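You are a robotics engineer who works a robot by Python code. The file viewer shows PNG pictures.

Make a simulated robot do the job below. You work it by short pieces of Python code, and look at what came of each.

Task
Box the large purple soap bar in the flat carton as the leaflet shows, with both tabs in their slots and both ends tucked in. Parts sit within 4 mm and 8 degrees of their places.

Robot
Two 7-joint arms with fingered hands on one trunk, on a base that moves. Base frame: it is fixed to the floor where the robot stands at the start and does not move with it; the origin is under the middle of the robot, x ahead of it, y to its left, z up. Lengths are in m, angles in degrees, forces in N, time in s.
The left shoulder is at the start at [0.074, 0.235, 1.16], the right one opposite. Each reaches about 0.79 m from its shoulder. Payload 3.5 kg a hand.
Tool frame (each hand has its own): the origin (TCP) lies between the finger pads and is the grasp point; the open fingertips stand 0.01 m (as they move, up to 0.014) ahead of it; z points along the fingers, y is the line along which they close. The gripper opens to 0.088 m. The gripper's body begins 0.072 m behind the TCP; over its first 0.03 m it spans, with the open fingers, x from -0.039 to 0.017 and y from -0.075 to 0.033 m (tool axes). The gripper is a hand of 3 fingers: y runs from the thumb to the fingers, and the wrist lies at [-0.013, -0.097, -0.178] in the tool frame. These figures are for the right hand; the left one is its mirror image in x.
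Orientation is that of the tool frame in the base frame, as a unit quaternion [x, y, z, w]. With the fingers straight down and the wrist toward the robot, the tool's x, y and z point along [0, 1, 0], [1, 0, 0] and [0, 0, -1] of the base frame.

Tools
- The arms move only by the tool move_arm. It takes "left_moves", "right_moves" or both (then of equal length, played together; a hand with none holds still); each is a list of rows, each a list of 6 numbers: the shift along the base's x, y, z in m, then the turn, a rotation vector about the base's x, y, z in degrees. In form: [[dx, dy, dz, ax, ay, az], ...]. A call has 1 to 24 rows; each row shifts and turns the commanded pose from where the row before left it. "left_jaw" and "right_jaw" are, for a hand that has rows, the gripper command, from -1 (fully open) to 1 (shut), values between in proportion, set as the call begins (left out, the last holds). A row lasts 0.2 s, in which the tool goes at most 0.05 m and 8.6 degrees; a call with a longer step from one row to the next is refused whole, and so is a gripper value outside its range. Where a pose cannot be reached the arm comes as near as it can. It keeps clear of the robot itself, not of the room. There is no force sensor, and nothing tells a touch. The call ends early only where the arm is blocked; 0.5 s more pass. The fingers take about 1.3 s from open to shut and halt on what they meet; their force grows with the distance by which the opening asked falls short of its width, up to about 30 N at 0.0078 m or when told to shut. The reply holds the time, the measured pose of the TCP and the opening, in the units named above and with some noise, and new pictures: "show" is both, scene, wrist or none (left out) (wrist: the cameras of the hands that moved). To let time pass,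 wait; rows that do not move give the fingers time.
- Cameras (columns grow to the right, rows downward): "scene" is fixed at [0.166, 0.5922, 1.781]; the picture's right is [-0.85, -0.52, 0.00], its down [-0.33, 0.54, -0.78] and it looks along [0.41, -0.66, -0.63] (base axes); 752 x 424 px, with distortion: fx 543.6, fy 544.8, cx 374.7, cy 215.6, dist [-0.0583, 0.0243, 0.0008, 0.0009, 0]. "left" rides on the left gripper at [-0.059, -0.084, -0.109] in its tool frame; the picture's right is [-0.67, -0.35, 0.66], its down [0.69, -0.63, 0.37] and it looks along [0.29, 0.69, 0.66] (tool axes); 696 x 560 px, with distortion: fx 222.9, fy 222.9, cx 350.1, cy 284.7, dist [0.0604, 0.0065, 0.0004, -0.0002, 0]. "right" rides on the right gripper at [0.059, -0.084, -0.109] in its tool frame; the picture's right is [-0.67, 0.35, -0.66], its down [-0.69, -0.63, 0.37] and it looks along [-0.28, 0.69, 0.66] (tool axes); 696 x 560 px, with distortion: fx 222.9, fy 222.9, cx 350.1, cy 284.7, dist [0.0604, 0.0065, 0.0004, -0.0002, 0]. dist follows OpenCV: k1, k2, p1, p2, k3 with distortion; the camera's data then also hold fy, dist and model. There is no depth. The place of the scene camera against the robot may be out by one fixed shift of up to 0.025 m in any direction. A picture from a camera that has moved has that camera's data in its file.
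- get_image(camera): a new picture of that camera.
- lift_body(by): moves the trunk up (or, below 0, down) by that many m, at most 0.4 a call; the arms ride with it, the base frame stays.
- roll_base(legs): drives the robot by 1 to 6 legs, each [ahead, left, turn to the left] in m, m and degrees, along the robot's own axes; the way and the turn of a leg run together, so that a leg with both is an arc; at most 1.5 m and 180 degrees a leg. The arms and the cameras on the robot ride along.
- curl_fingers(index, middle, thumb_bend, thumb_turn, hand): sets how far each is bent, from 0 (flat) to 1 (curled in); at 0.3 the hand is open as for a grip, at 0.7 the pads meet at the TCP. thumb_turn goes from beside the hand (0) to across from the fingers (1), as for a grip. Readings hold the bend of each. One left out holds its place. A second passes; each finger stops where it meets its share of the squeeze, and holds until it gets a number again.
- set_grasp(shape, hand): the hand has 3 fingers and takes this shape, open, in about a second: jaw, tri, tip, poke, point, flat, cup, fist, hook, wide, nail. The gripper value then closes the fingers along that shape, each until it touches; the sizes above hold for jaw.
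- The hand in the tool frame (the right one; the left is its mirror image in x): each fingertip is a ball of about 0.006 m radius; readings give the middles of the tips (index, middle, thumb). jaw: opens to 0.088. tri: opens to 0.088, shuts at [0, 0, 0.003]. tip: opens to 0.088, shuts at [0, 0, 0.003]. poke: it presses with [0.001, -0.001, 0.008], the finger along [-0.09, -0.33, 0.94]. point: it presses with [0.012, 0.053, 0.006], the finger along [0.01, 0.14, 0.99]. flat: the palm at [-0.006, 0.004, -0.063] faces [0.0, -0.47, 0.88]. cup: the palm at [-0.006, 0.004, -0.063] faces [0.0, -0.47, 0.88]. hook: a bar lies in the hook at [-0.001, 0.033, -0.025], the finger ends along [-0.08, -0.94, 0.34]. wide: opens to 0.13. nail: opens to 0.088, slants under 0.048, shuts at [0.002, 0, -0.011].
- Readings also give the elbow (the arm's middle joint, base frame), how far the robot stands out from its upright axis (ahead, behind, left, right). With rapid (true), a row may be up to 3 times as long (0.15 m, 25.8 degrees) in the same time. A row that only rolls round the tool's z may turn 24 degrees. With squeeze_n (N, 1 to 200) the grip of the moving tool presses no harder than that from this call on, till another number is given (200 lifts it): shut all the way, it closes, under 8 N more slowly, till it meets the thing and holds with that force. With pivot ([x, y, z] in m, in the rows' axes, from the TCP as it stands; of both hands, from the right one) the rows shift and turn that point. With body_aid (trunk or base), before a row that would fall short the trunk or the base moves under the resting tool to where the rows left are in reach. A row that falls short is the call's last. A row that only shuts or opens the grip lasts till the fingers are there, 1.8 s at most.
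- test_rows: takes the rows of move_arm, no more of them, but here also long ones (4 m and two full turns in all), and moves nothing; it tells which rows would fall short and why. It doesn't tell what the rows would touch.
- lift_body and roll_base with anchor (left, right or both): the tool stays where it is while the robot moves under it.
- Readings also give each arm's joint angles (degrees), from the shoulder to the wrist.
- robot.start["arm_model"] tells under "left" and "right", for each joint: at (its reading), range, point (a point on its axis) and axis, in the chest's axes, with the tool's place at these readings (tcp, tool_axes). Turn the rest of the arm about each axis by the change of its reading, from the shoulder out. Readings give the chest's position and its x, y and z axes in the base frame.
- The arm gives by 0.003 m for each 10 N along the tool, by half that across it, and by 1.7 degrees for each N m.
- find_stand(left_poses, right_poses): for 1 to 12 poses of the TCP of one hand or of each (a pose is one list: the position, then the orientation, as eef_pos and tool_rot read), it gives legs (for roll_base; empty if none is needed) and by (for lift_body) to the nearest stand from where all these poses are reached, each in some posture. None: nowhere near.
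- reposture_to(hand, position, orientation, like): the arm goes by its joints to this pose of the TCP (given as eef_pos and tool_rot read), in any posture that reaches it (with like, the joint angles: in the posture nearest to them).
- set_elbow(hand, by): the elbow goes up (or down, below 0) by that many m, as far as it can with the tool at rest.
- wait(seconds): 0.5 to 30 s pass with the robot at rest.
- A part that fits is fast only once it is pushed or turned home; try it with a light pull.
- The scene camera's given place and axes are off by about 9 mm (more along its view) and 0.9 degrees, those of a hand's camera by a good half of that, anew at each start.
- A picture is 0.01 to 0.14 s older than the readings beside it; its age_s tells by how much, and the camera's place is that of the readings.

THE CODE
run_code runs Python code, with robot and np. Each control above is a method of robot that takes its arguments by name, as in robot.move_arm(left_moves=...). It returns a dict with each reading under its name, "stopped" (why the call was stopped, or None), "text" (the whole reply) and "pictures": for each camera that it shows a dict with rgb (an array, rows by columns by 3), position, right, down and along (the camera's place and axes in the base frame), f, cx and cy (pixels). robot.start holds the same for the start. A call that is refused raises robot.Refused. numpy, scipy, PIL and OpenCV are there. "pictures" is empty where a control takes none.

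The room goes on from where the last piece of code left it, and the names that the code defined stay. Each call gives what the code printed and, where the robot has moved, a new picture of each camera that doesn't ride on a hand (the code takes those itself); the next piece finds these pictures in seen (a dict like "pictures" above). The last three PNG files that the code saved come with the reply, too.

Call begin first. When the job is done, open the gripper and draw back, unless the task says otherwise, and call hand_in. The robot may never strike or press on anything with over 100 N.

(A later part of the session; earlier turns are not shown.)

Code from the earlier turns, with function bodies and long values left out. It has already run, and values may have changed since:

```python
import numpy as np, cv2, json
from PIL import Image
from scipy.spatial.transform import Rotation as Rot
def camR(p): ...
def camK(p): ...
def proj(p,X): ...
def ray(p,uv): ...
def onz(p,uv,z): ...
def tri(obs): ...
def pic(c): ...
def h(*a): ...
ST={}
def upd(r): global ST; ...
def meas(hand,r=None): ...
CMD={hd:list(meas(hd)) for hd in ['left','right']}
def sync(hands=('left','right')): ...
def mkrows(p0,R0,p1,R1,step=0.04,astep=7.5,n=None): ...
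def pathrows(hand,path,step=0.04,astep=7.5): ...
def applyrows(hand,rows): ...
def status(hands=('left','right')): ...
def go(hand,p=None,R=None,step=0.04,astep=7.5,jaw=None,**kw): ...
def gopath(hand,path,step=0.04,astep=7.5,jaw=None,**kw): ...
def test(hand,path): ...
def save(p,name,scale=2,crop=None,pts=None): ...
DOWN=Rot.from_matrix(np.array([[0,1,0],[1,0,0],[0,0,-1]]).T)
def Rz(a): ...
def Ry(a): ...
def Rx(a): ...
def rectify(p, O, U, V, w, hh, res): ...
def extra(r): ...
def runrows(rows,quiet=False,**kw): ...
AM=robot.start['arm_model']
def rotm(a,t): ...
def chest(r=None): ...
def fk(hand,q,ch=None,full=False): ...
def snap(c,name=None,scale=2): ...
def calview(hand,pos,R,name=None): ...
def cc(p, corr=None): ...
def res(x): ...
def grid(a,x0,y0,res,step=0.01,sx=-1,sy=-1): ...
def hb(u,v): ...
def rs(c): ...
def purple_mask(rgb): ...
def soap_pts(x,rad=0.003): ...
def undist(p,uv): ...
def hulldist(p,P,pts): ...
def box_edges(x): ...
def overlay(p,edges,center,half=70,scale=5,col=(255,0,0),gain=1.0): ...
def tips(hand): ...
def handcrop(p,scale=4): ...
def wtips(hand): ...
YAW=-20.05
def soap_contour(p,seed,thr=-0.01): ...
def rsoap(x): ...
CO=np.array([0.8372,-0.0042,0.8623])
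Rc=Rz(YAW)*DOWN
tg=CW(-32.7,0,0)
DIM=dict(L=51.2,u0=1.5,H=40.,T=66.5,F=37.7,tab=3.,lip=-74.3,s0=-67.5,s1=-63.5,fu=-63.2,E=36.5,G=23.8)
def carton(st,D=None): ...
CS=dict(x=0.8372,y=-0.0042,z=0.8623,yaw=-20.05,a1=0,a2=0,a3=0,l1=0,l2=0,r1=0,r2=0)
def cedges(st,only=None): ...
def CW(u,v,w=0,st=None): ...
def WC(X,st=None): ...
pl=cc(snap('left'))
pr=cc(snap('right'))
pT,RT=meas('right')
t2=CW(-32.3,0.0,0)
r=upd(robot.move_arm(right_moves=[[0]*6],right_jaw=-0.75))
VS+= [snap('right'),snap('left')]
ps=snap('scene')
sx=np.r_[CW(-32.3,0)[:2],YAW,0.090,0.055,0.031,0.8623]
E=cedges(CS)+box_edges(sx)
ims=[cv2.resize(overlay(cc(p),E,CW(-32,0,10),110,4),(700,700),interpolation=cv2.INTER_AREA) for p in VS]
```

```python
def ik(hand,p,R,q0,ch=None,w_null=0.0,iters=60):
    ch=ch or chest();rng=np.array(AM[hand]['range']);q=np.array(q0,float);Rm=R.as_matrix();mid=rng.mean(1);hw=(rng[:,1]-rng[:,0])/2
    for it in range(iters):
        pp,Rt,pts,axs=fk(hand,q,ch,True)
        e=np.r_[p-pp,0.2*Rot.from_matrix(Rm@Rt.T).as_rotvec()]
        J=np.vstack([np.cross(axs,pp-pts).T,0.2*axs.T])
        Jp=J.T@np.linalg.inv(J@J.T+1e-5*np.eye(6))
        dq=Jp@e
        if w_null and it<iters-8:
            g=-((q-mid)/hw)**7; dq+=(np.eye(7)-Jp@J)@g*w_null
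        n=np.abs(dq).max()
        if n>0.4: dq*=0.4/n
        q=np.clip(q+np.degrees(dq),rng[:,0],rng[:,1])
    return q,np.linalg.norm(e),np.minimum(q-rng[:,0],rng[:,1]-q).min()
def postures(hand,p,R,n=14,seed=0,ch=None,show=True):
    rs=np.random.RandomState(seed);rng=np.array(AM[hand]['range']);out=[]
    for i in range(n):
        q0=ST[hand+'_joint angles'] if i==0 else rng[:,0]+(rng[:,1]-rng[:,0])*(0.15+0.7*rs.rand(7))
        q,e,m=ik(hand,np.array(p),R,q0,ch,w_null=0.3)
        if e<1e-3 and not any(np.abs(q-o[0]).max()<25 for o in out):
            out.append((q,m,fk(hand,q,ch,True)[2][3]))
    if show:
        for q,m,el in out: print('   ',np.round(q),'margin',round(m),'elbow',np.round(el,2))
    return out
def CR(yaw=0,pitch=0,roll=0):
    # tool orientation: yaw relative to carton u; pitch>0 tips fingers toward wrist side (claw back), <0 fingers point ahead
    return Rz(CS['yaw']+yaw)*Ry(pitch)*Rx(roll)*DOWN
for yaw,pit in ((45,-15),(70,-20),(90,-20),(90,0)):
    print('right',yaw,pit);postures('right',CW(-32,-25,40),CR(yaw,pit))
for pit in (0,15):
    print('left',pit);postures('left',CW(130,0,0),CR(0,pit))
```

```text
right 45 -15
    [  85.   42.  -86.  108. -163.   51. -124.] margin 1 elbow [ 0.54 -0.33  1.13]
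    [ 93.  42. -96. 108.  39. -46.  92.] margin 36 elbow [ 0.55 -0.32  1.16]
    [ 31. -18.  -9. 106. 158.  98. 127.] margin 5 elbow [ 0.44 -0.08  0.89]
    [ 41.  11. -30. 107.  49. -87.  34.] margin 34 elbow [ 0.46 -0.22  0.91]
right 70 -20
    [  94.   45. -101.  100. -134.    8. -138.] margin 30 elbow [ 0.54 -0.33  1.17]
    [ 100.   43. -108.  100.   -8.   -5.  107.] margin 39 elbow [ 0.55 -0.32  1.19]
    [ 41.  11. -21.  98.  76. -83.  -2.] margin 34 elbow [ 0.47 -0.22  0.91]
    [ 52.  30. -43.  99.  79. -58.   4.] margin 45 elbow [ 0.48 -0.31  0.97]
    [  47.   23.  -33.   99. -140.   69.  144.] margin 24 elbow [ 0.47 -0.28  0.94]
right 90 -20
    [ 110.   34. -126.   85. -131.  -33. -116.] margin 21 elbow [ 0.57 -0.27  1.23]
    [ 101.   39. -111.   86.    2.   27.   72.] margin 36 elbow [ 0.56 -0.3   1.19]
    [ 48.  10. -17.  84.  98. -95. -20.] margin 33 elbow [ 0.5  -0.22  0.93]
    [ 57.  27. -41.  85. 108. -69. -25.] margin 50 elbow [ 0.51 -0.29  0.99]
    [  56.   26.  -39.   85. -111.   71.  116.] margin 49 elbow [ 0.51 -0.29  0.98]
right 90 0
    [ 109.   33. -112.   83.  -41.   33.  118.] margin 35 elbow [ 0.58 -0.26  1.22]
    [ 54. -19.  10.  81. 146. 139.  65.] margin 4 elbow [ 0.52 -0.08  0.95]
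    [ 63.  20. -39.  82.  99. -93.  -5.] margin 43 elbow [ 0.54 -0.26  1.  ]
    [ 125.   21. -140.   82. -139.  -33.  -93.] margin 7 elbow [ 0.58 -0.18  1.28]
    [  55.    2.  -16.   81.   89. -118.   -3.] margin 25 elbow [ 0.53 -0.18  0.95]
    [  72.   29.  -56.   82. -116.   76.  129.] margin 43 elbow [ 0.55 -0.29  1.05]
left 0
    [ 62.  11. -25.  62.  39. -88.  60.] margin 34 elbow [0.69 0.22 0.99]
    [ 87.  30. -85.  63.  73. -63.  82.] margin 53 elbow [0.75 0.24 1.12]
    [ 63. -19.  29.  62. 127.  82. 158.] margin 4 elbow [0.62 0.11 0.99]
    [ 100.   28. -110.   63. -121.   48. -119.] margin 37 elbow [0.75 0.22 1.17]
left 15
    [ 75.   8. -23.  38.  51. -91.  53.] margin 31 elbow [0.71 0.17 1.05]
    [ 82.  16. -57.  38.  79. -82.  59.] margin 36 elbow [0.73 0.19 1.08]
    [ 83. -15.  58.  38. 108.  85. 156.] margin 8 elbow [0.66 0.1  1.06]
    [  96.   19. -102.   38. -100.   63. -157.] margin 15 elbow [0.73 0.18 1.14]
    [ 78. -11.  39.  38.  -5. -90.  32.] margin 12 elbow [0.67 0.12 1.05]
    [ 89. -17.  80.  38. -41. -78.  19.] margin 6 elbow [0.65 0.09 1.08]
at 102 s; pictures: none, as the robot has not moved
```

```python
def repost(hand,p,R,like=None):
    kw=dict(hand=hand,position=[float(x) for x in p],orientation=[float(x) for x in R.as_quat()])
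    if like is not None: kw['like']=[float(x) for x in like]
    r=upd(robot.reposture_to(**kw));ex=extra(r)
    if ex or r['stopped']: print(ex,r['stopped'])
    CMD[hand]=[np.array(p,float),R];status([hand])
go('left',[0.84,0.22,1.0],Rz(-25)*DOWN)
gopath('right',[([0.76,-0.12,1.02],None),([0.66,-0.2,1.12],None)])
o=postures('right',np.array([0.68,-0.17,1.10]),CR(70,-15))
```

```text
left pos [0.8407 0.2213 1.0009] err mm [0.7 1.3 0.9] rot err [-0.2  0.1 -0.1] w 0.0878 q [35.1, 43.2, 4.6, 127.4, 99.5, -140.0, 80.6]
right pos [ 0.6616 -0.1997  1.1196] err mm [ 1.6  0.3 -0.4] rot err [-0.2 -0.3  0.4] w 0.0784 q [132.6, 85.7, -100.4, 132.2, -112.5, 73.0, -137.0]
    [-35. 136.  48. 113. -21.  34. 113.] margin 11 elbow [ 0.34 -0.37  1.33]
    [109.  89. -90. 122. -59.  40. 141.] margin 22 elbow [ 0.35 -0.42  1.27]
    [ 52.  53.  -7. 119. 123. -99.  24.] margin 25 elbow [ 0.42 -0.4   1.05]
    [ 148.  -11.  139.  121.  -24. -138.  -80.] margin 8 elbow [ 0.54 -0.02  1.33]
    [  52.   51.   -6.  119. -120.  102.  142.] margin 25 elbow [ 0.43 -0.39  1.04]
at 105 s; pictures: scene
```

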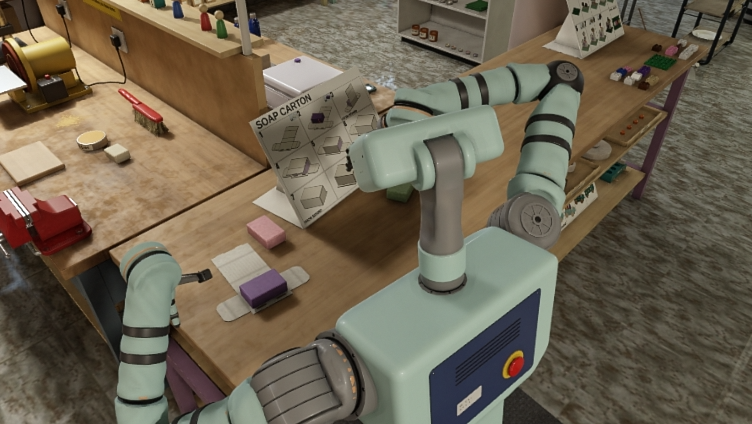

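```python
repost('right',[0.68,-0.17,1.10],CR(70,-15),[62,60,-25,119,123,-85,24])
upd(robot.set_grasp(shape='poke',hand='right'));print(ST['right_bend'],tips('right').tolist())
gopath('right',[(CW(-50,-100,150),None),(CW(-40,-60,90),CR(70,-15))])
upd(robot.set_grasp(shape='nail',hand='left'))
go('left',CW(90,60,110),CR(0,0),jaw=0.3)
print(ST['left_bend'],tips('left').tolist())
p=snap('right','a.png')
upd(robot.curl_fingers(thumb_turn=0.0,thumb_bend=0.3,hand='left'));print(ST['left_bend'],tips('left').tolist())
p=snap('right','b.png')
snap('left','c.png')
```

```text
right pos [ 0.679  -0.1697  1.0995] err mm [-1.   0.3 -0.5] rot err [-0.1  0.2 -0.2] w 0.0784 q [56.7, 67.5, -19.3, 120.8, 123.6, -79.5, 15.6]
[0.69, 0.91, 1.0, 0.93] [[0.0026, 0.0035, 0.0041], [-0.0083, -0.0027, -0.0375], [0.0085, 0.0007, -0.0315]]
right pos [ 0.7797 -0.0459  0.9516] err mm [ 0.6  1.  -0.7] rot err [ 0.2  0.  -0.1] w 0.0 q [56.7, 36.3, -39.5, 106.5, 86.8, -70.6, 14.8]
left pos [0.9404 0.0211 0.9705] err mm [-1.9 -0.2 -1.8] rot err [ 0.1  0.3 -0.3] w 0.0326 q [60.6, 21.4, -18.3, 88.1, 60.7, -118.0, 70.9]
[0.66, 0.93, 0.43, 1.0] [[-0.0002, 0.021, -0.0113], [0.0071, -0.003, -0.0402], [-0.0012, -0.0238, -0.0112]]
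[0.66, 0.93, 0.3, 0.53] [[-0.0009, 0.0216, -0.011], [0.0071, -0.003, -0.0402], [-0.0559, -0.0481, -0.0145]]
at 117 s; pictures: scene, a.png, b.png, c.png
```

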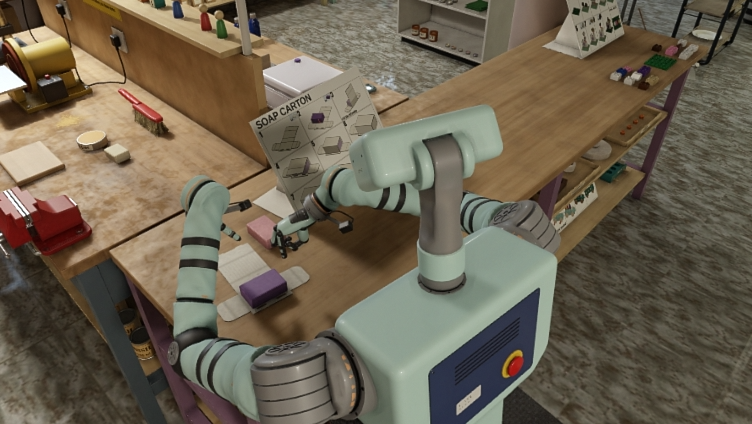

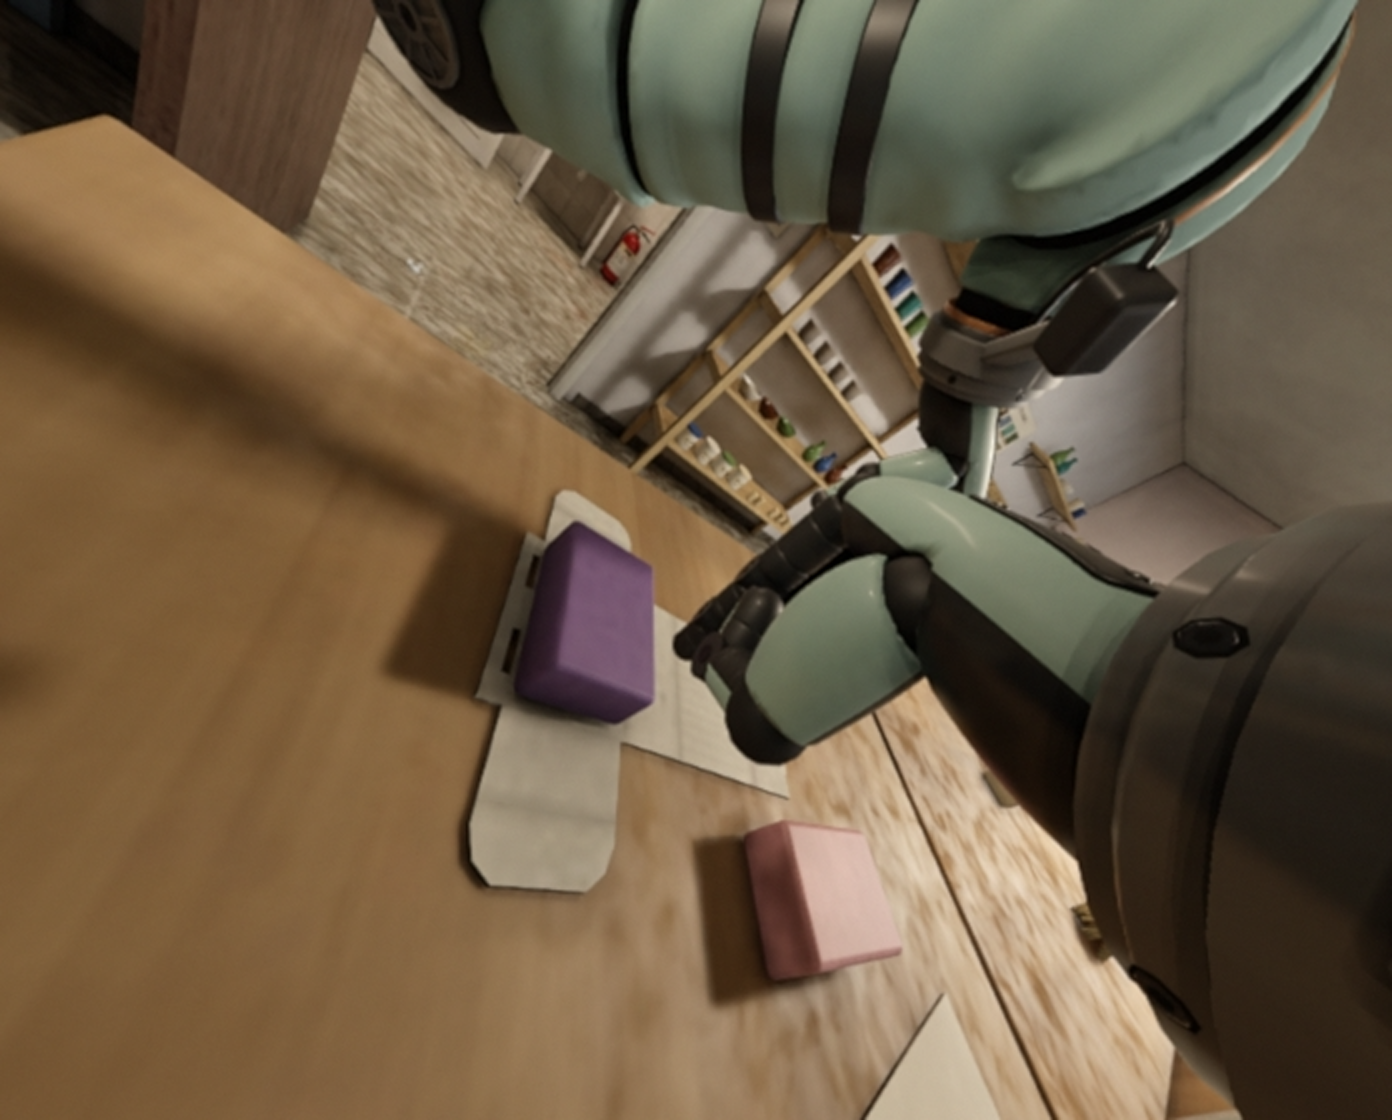

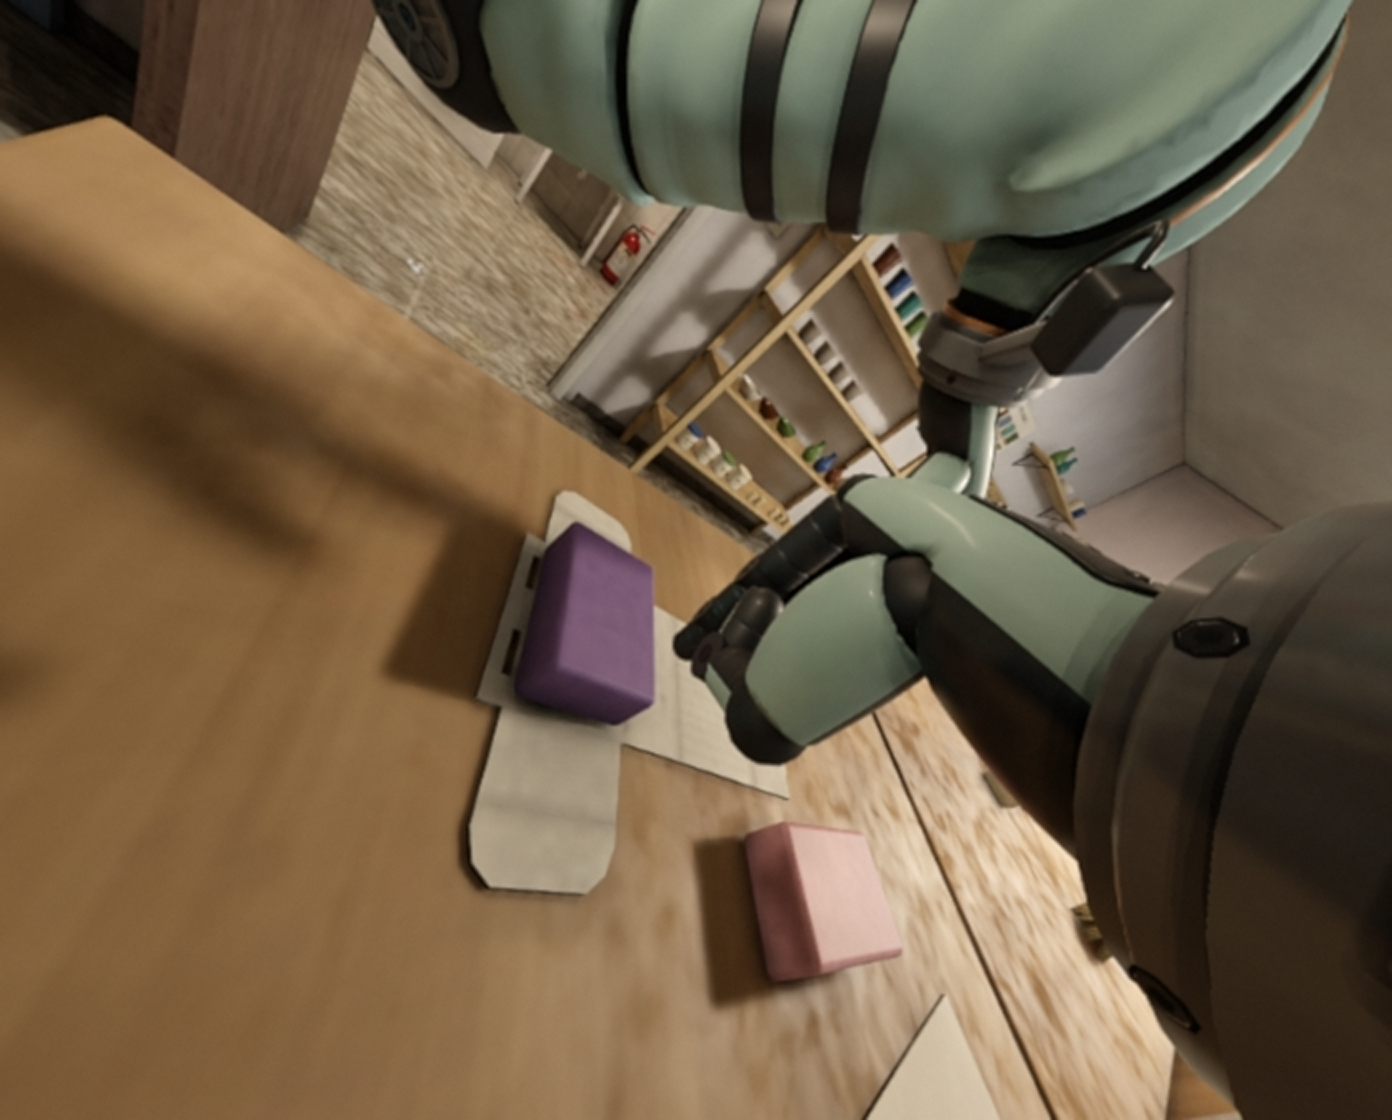

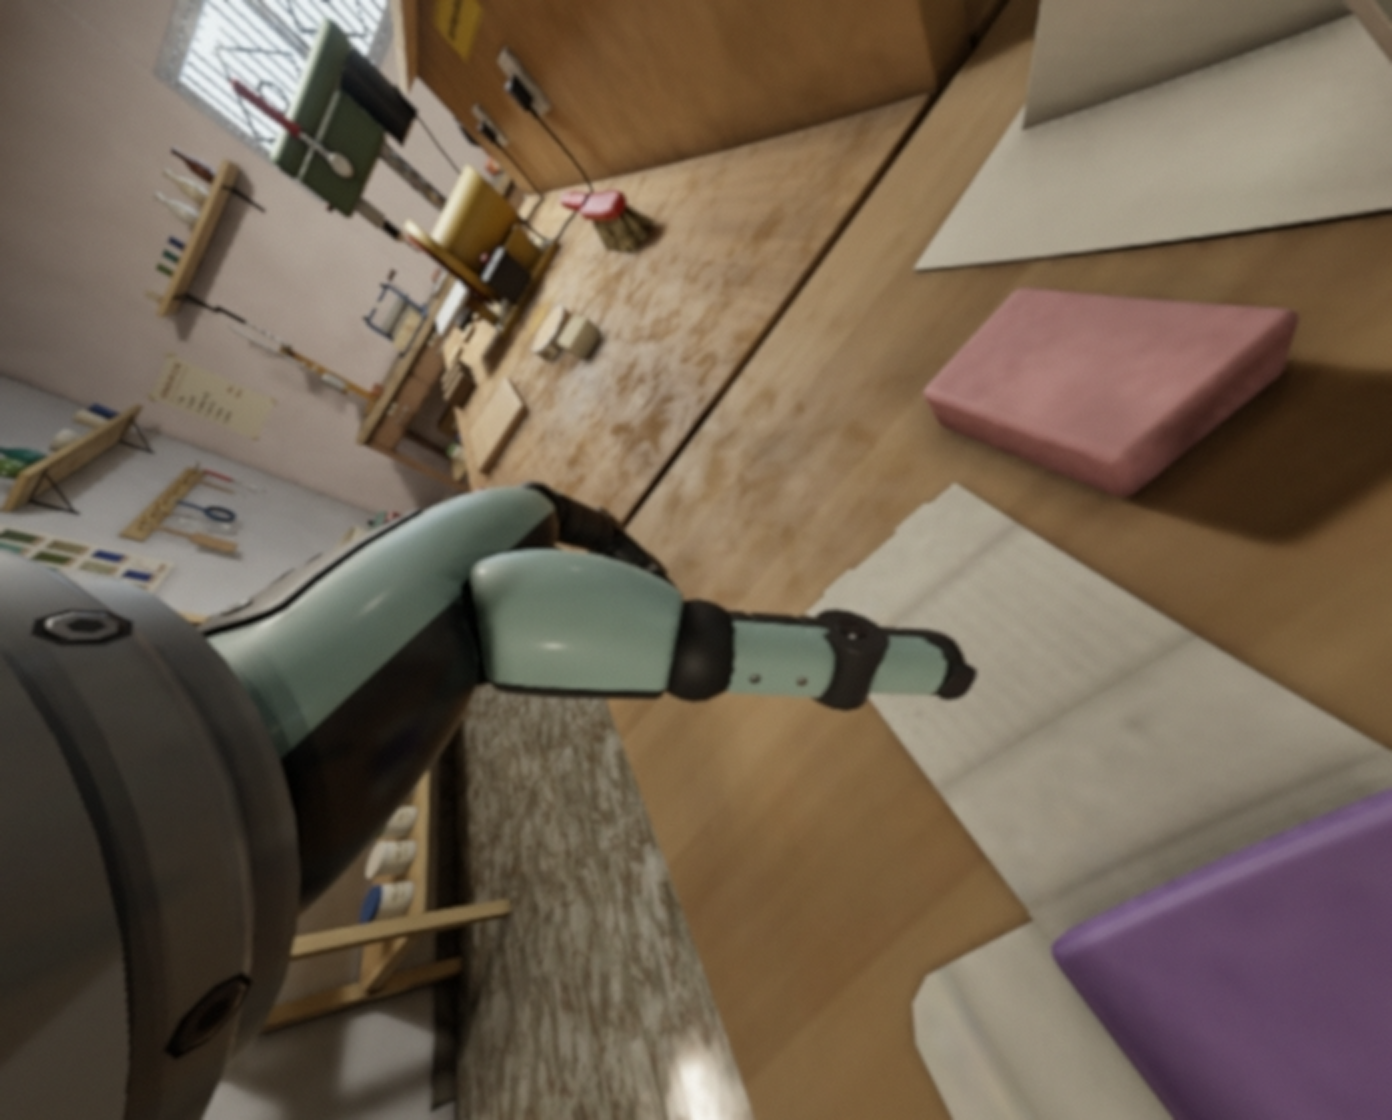

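```python
upd(robot.set_grasp(shape='nail',hand='left'))
go('left',CW(20,90,150),CR(0,0),jaw=0.3)
go('right',CW(-26,-41,85),CR(70,0))
go('left',CW(-70,50,165),CR(-10,0))
upd(robot.wait(seconds=0.5))
p=cc(snap('right'))
def sideview(p,hand,size=0.12,res=0.00012,x=0.0):
    P,R=meas(hand);M=R.as_matrix()
    O=P+M@np.array([x,-size/2,-size*0.75])
    a=rectify(p,O,M[:,1],M[:,2],size,size,res)
    a=np.clip(255*(a/255.)**0.6,0,255).astype(np.uint8)
    for t in tips(hand):
        cv2.circle(a,(int((t[1]+size/2)/res),int((t[2]+size*0.75)/res)),int(0.006/res),(255,0,0),1)
    return a
Image.fromarray(sideview(p,'left')).save('a.png');save(p,'b.png');print(tips('left'))
```

```text
left pos [0.8871 0.0751 1.0134] err mm [0.3 1.6 1.1] rot err [-0.2 -0.3 -0.3] w 0.0389 q [55.5, 24.0, -11.5, 107.9, 79.8, -144.0, 87.8]
right pos [ 0.8004 -0.0349  0.9474] err mm [ 1.7 -1.1  0.1] rot err [ 0.2  0.3 -0.1] w 0.0 q [70.5, 31.7, -48.1, 94.3, 94.3, -83.2, 22.4]
left pos [0.7881 0.0694 1.026 ] err mm [-0.5  2.6 -1.3] rot err [ 0.2 -0.   0.1] w 0.0317 q [60.1, 41.3, -27.3, 127.0, 101.6, -140.7, 108.0]
[[-0.0009  0.0224 -0.0117]
 [ 0.0082 -0.003  -0.0394]
 [-0.001  -0.0226 -0.0116]]
at 122 s; pictures: scene, a.png, b.png
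```

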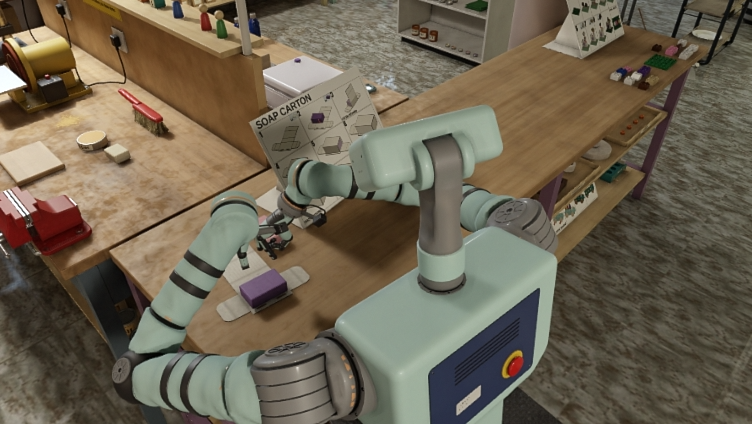

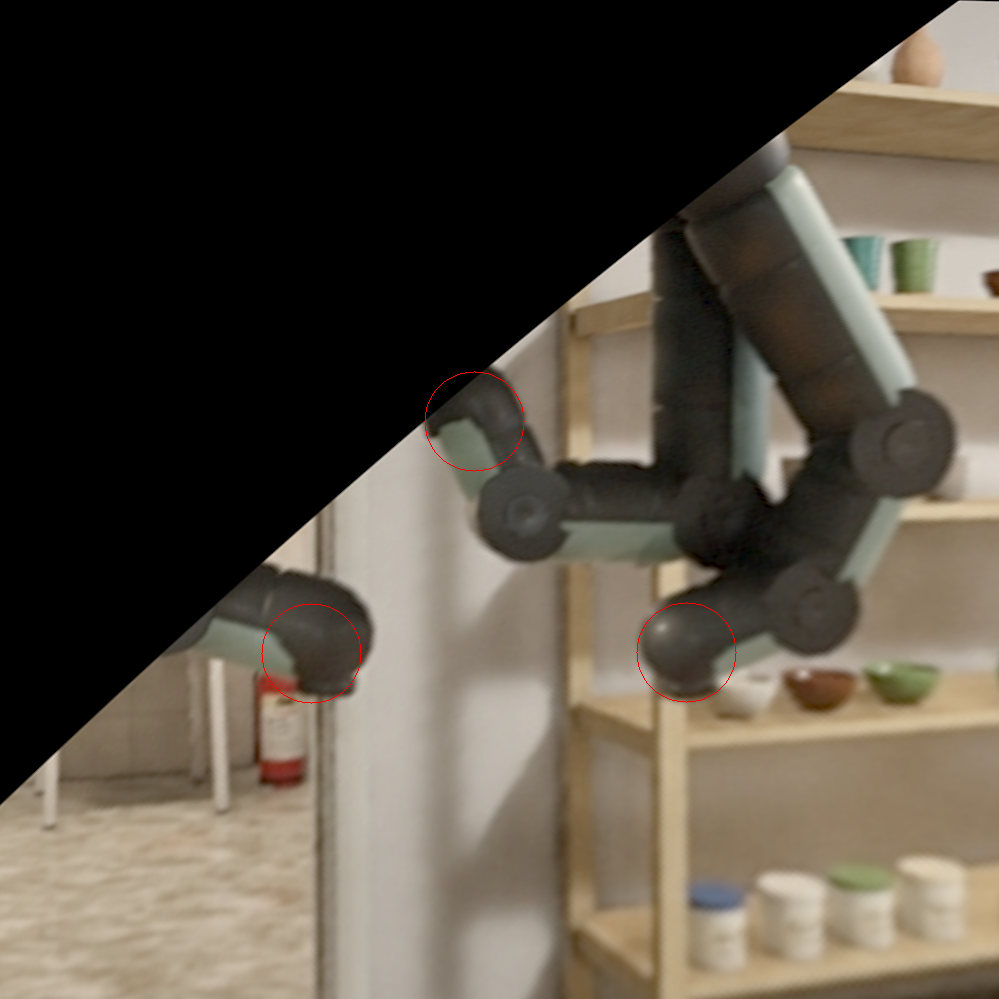

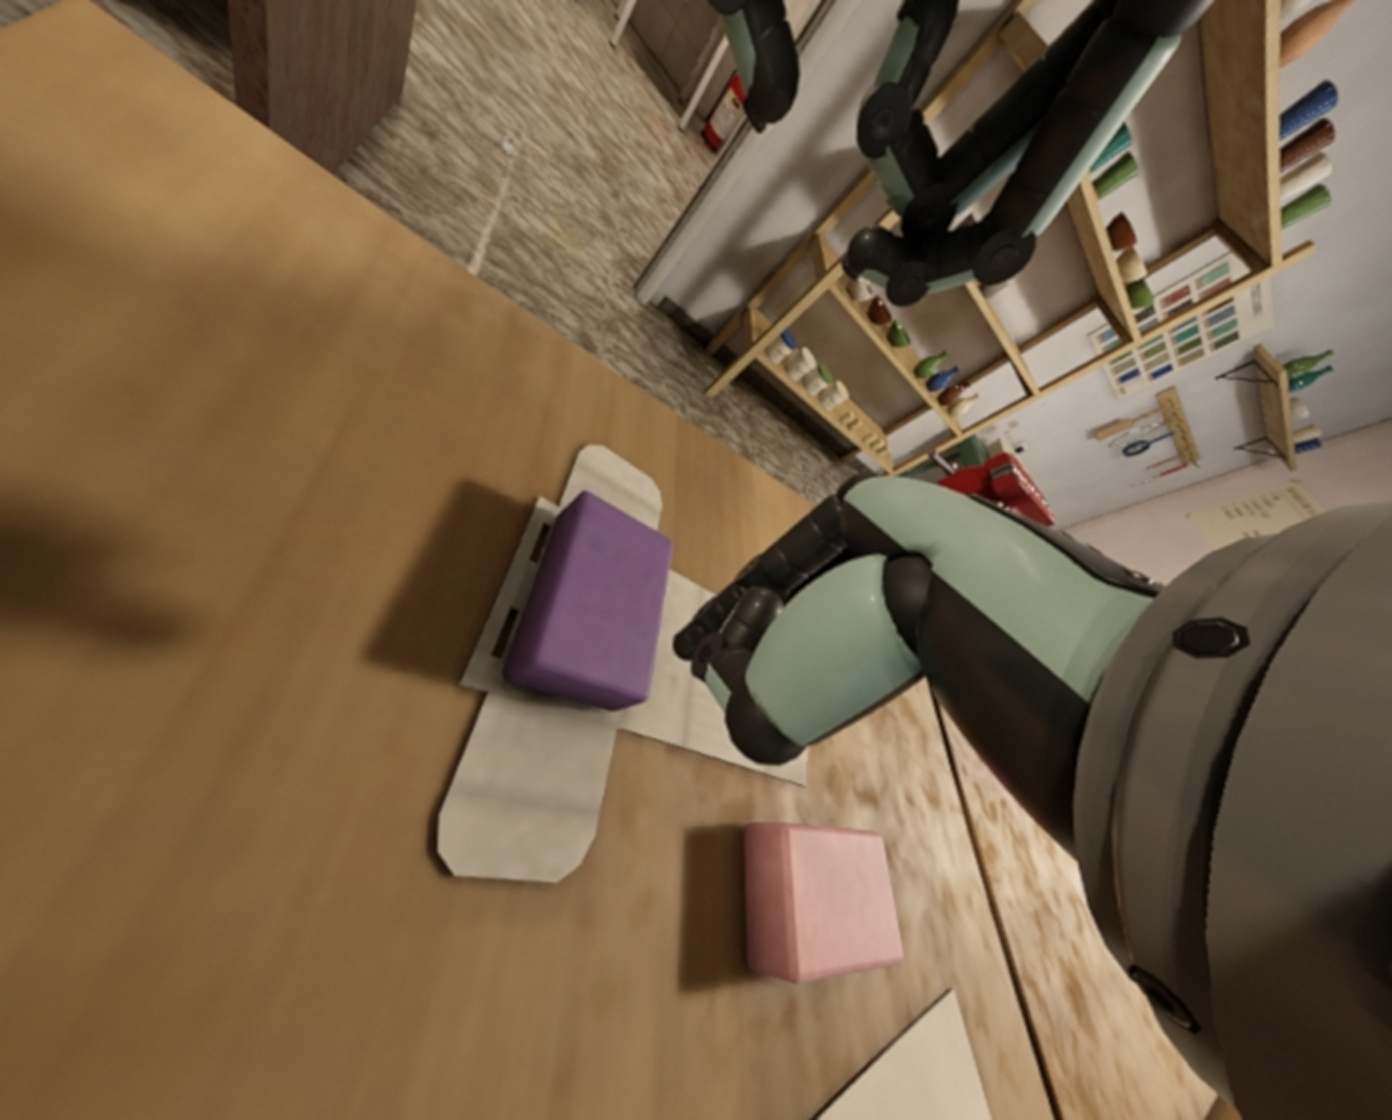

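```python
def tcp_for(tipw,R,tip_tool): return np.array(tipw)-R.apply(tip_tool)
def tipC(hand,i=0): return WC(wtips(hand)[i])
def guarded(hand,d,nmax,fing=0,thr=0.0004,lag=0.0025,verbose=True):
    t0=tips(hand).copy();d=np.array(d,float)
    for k in range(nmax):
        if not go(hand,CMD[hand][0]+d,quiet=True): return False
        df=tips(hand)-t0;e=(CMD[hand][0]-meas(hand)[0])@d/np.linalg.norm(d)
        if verbose: print(k,'tip',np.round(tipC(hand,fing),1),'defl',np.round(df[fing]*1000,1),'lag',round(e*1000,1))
        if np.abs(df[fing]).max()>thr or e>lag: return True
    return None
go('left',CW(60,70,130),CR(0,5))
Rr_=CR(70,-15);tr=tips('right')[0]
go('right',tcp_for(CW(-35,-15,60),Rr_,tr),Rr_)
go('right',tcp_for(CW(-35,-15,42),Rr_,tr),step=0.006)
guarded('right',[0,0,-0.001],12)
```

```text
left pos [0.9166 0.0425 0.9908] err mm [-1.   1.5 -1.5] rot err [0.1 0.3 0.1] w 0.0317 q [63.6, 29.6, -23.6, 92.7, 78.7, -127.4, 83.5]
right pos [ 0.8012 -0.008   0.9264] err mm [0.1 0.3 1.1] rot err [ 0.  -0.  -0.1] w 0.0 q [58.4, 29.2, -43.7, 99.3, 80.7, -67.1, 13.6]
right pos [ 0.8019 -0.008   0.908 ] err mm [0.8 0.3 0.7] rot err [ 0.1  0.1 -0.1] w 0.0 q [56.5, 28.6, -44.3, 98.1, 79.3, -65.2, 11.2]
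0 tip [-34.9 -14.8  42. ] defl [0. 0. 0.] lag 1.0
1 tip [-34.1 -14.4  40.5] defl [0. 0. 0.] lag 0.5
2 tip [-35.7 -15.3  39. ] defl [0. 0. 0.] lag -0.0
3 tip [-35.6 -16.   37.8] defl [0. 0. 0.] lag -0.2
4 tip [-36.5 -14.7  37.1] defl [0. 0. 0.] lag 0.1
5 tip [-34.8 -15.   36.5] defl [0. 0. 0.] lag 0.5
6 tip [-35.  -15.   36.1] defl [0. 0. 0.] lag 1.1
7 tip [-34.3 -14.   36.4] defl [-0.5  1.4 -0.1] lag 2.0
at 129 s; pictures: scene
```

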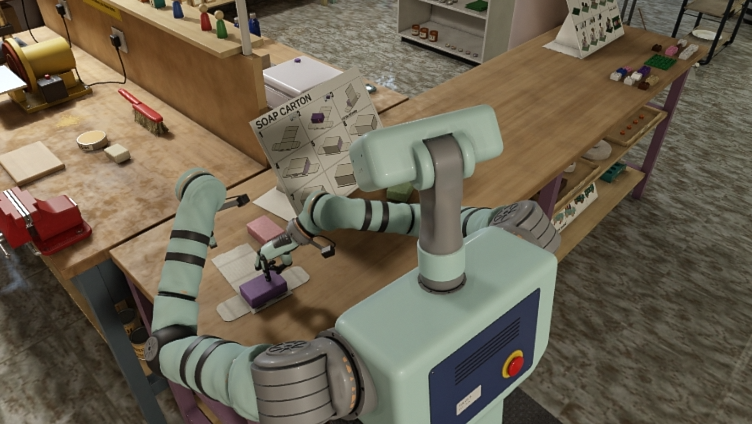

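```python
Rl_=CR(0,10);tl_=tips('left')[0].copy()
print(test('left',[(tcp_for(CW(160,3,40),Rl_,tl_),Rl_),(tcp_for(CW(160,3,4),Rl_,tl_),Rl_)])['text'])
gopath('left',[(tcp_for(CW(158,3,50),Rl_,tl_),Rl_),(tcp_for(CW(158,3,20),Rl_,tl_),Rl_)],step=0.02)
go('left',tcp_for(CW(158,3,8),Rl_,tl_),step=0.005)
guarded('left',[0,0,-0.001],8)
print(tipC('right'))
p=cc(snap('left'))
Image.fromarray(overlay(p,cedges(CS),CW(140,0,0),80,7,gain=1.3)).save('a.png')
snap('right','b.png')
```

```text
every row is in reach
left fingertips at the last pose, as now bent (base frame): [[0.987, -0.054, 0.866], [0.972, -0.039, 0.898], [0.947, -0.04, 0.874]]
left pos [ 0.9623 -0.0471  0.8744] err mm [-2.  -0.7 -0.3] rot err [-0.1 -0.1  0. ] w 0.0317 q [71.9, 14.5, -32.8, 51.6, 57.3, -92.2, 61.2]
left pos [ 0.9628 -0.0457  0.8623] err mm [-1.5  0.7 -0.4] rot err [-0.1 -0.1  0.1] w 0.0317 q [71.2, 14.2, -33.3, 50.8, 56.3, -90.3, 60.4]
0 tip [156.7   3.6   7. ] defl [0. 0. 0.] lag -0.1
1 tip [157.4   3.8   6.5] defl [0. 0. 0.] lag 0.4
2 tip [157.3   4.2   6.5] defl [0. 0. 0.] lag 1.4
3 tip [157.4   2.5   3.4] defl [0. 0. 0.] lag -0.7
4 tip [155.8   3.    2.4] defl [ 0.5 -1.6  1.6] lag 0.6
[-34.1143 -12.3808  37.9094]
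at 135 s; pictures: scene, a.png, b.png
```

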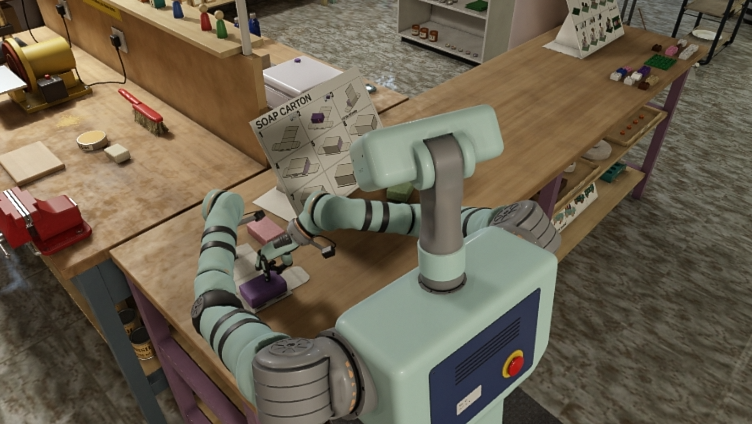

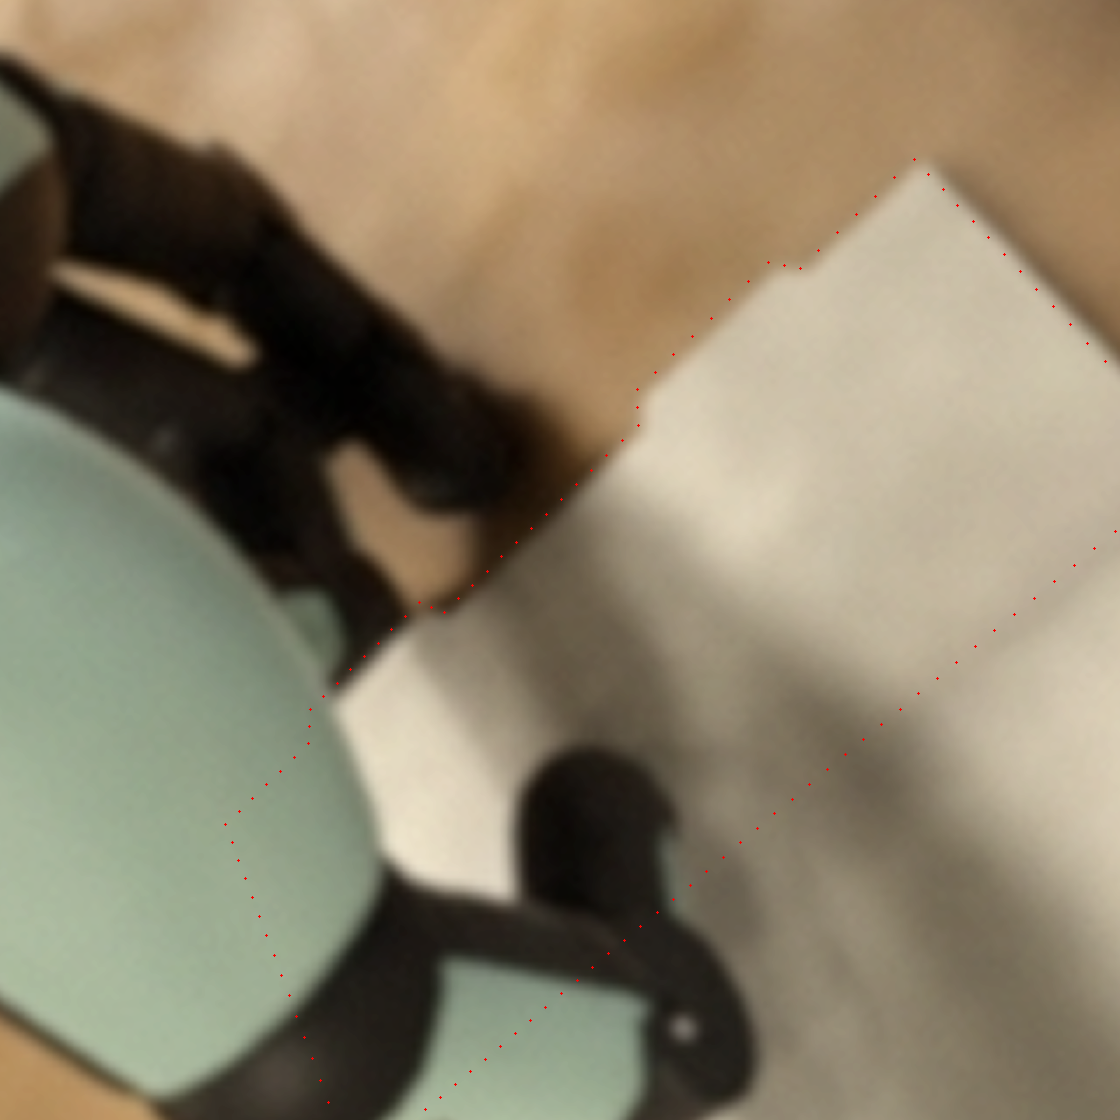

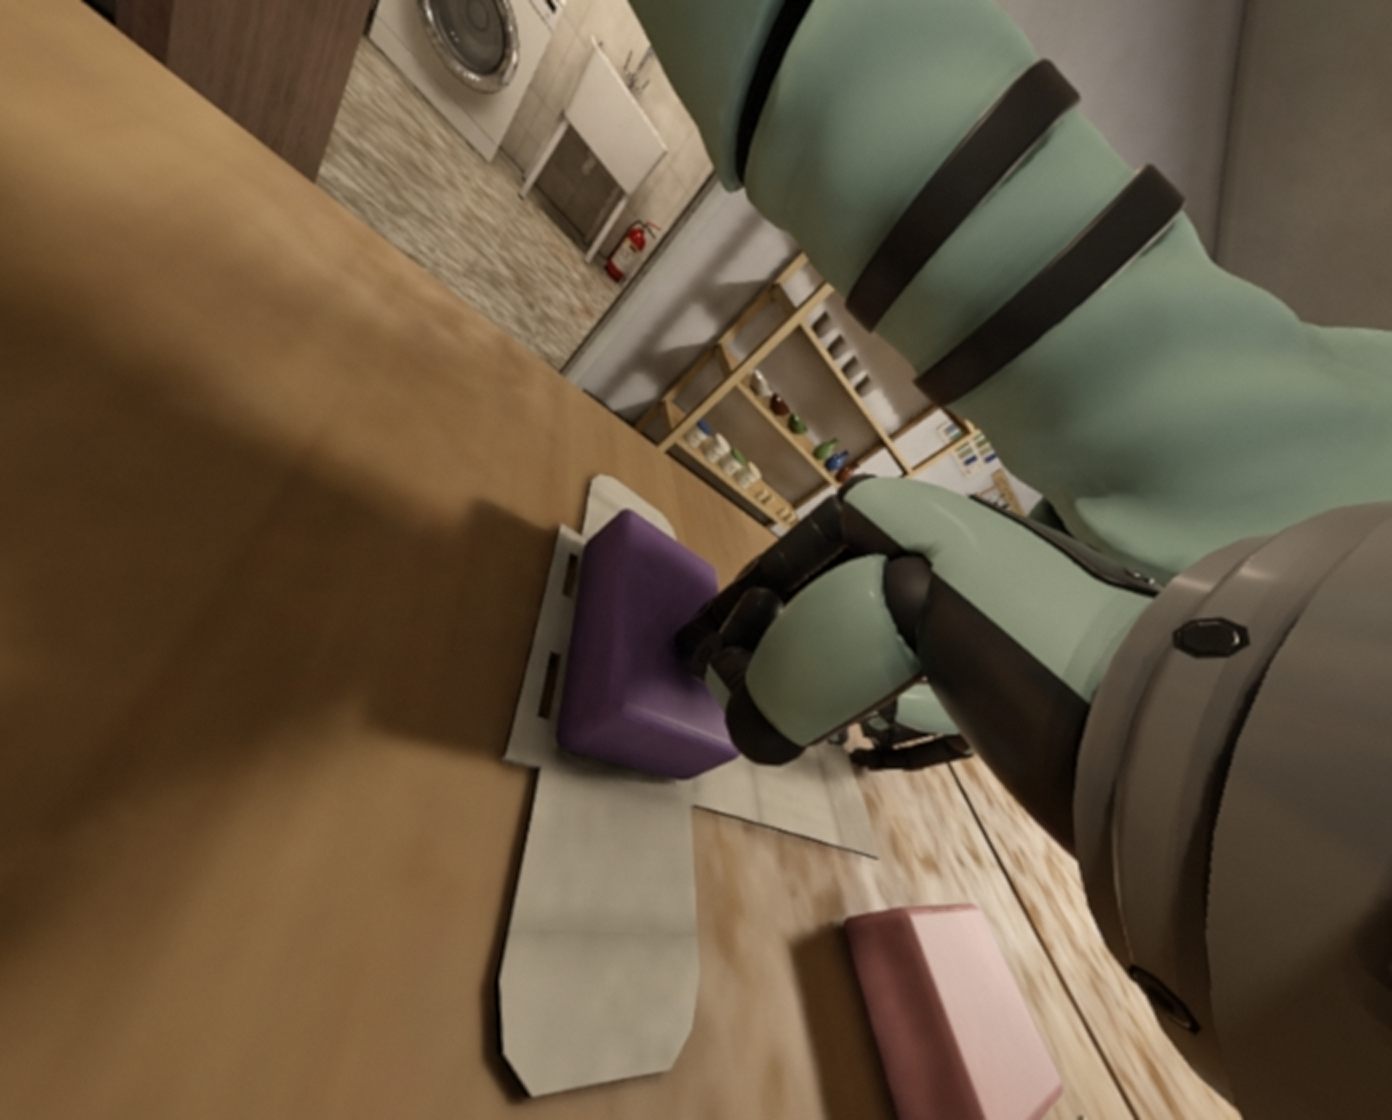

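```python
def dC(u,v,w): return Rz(CS['yaw']).apply(np.array([u,v,w],float)/1000)
ims=[]
def shot(cam,center,half=60,scale=5,edges=(),gain=1.3,size=520):
    p=cc(snap(cam));return cv2.resize(overlay(p,edges,center,half,scale,gain=gain),(size,size),interpolation=cv2.INTER_AREA)
def sheet(ims,name='a.png',cols=3):
    ims=list(ims)
    while len(ims)%cols: ims.append(np.zeros_like(ims[0]))
    Image.fromarray(np.vstack([np.hstack(ims[i:i+cols]) for i in range(0,len(ims),cols)])).save(name)
for k in range(5):
    go('left',CMD['left'][0]+dC(-2,0,0),quiet=True)
    print(k,np.round(tipC('left'),1),tips('left')[0],np.round(WC(CMD['left'][0])-WC(meas('left')[0]),1))
    if k>=2: ims.append(shot('left',CW(145,0,0),45,6,cedges(CS)))
for k in range(3):
    go('left',CMD['left'][0]+dC(-0.3,0,3),quiet=True)
    print(k,np.round(tipC('left'),1),tips('left')[0],np.round(WC(CMD['left'][0])-WC(meas('left')[0]),1))
    ims.append(shot('left',CW(145,0,0),45,6,cedges(CS)))
sheet(ims)
Image.fromarray(shot('right',CW(100,-20,0),90,6,cedges(CS),size=900)).save('b.png')
```

```text
0 [153.9   3.5   3.9] [-0.0004  0.0208 -0.0101] [ 0.3  0.  -2.1]
1 [153.6   5.    4.4] [-0.0002  0.0221 -0.0114] [ 0.  -1.2 -1.4]
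2 [151.2   4.8   4.2] [-0.0002  0.0221 -0.0114] [ 0.4 -1.1 -1.3]
3 [149.6   3.9   3.7] [-0.0002  0.0221 -0.0114] [-0.  -0.2 -0.9]
4 [148.7   5.    2.6] [-0.0009  0.0228 -0.0108] [-0.5 -2.1 -0.4]
0 [144.8   4.4   5.3] [-0.0007  0.0211 -0.0099] [ 1.3 -1.3 -0.8]
1 [144.5   3.3   8. ] [-0.001   0.0205 -0.0107] [ 0.8 -0.3  0.3]
2 [144.2   3.5  10.8] [-0.0016  0.0207 -0.0112] [ 1.2 -1.2  1.1]
at 141 s; pictures: scene, a.png, b.png
```

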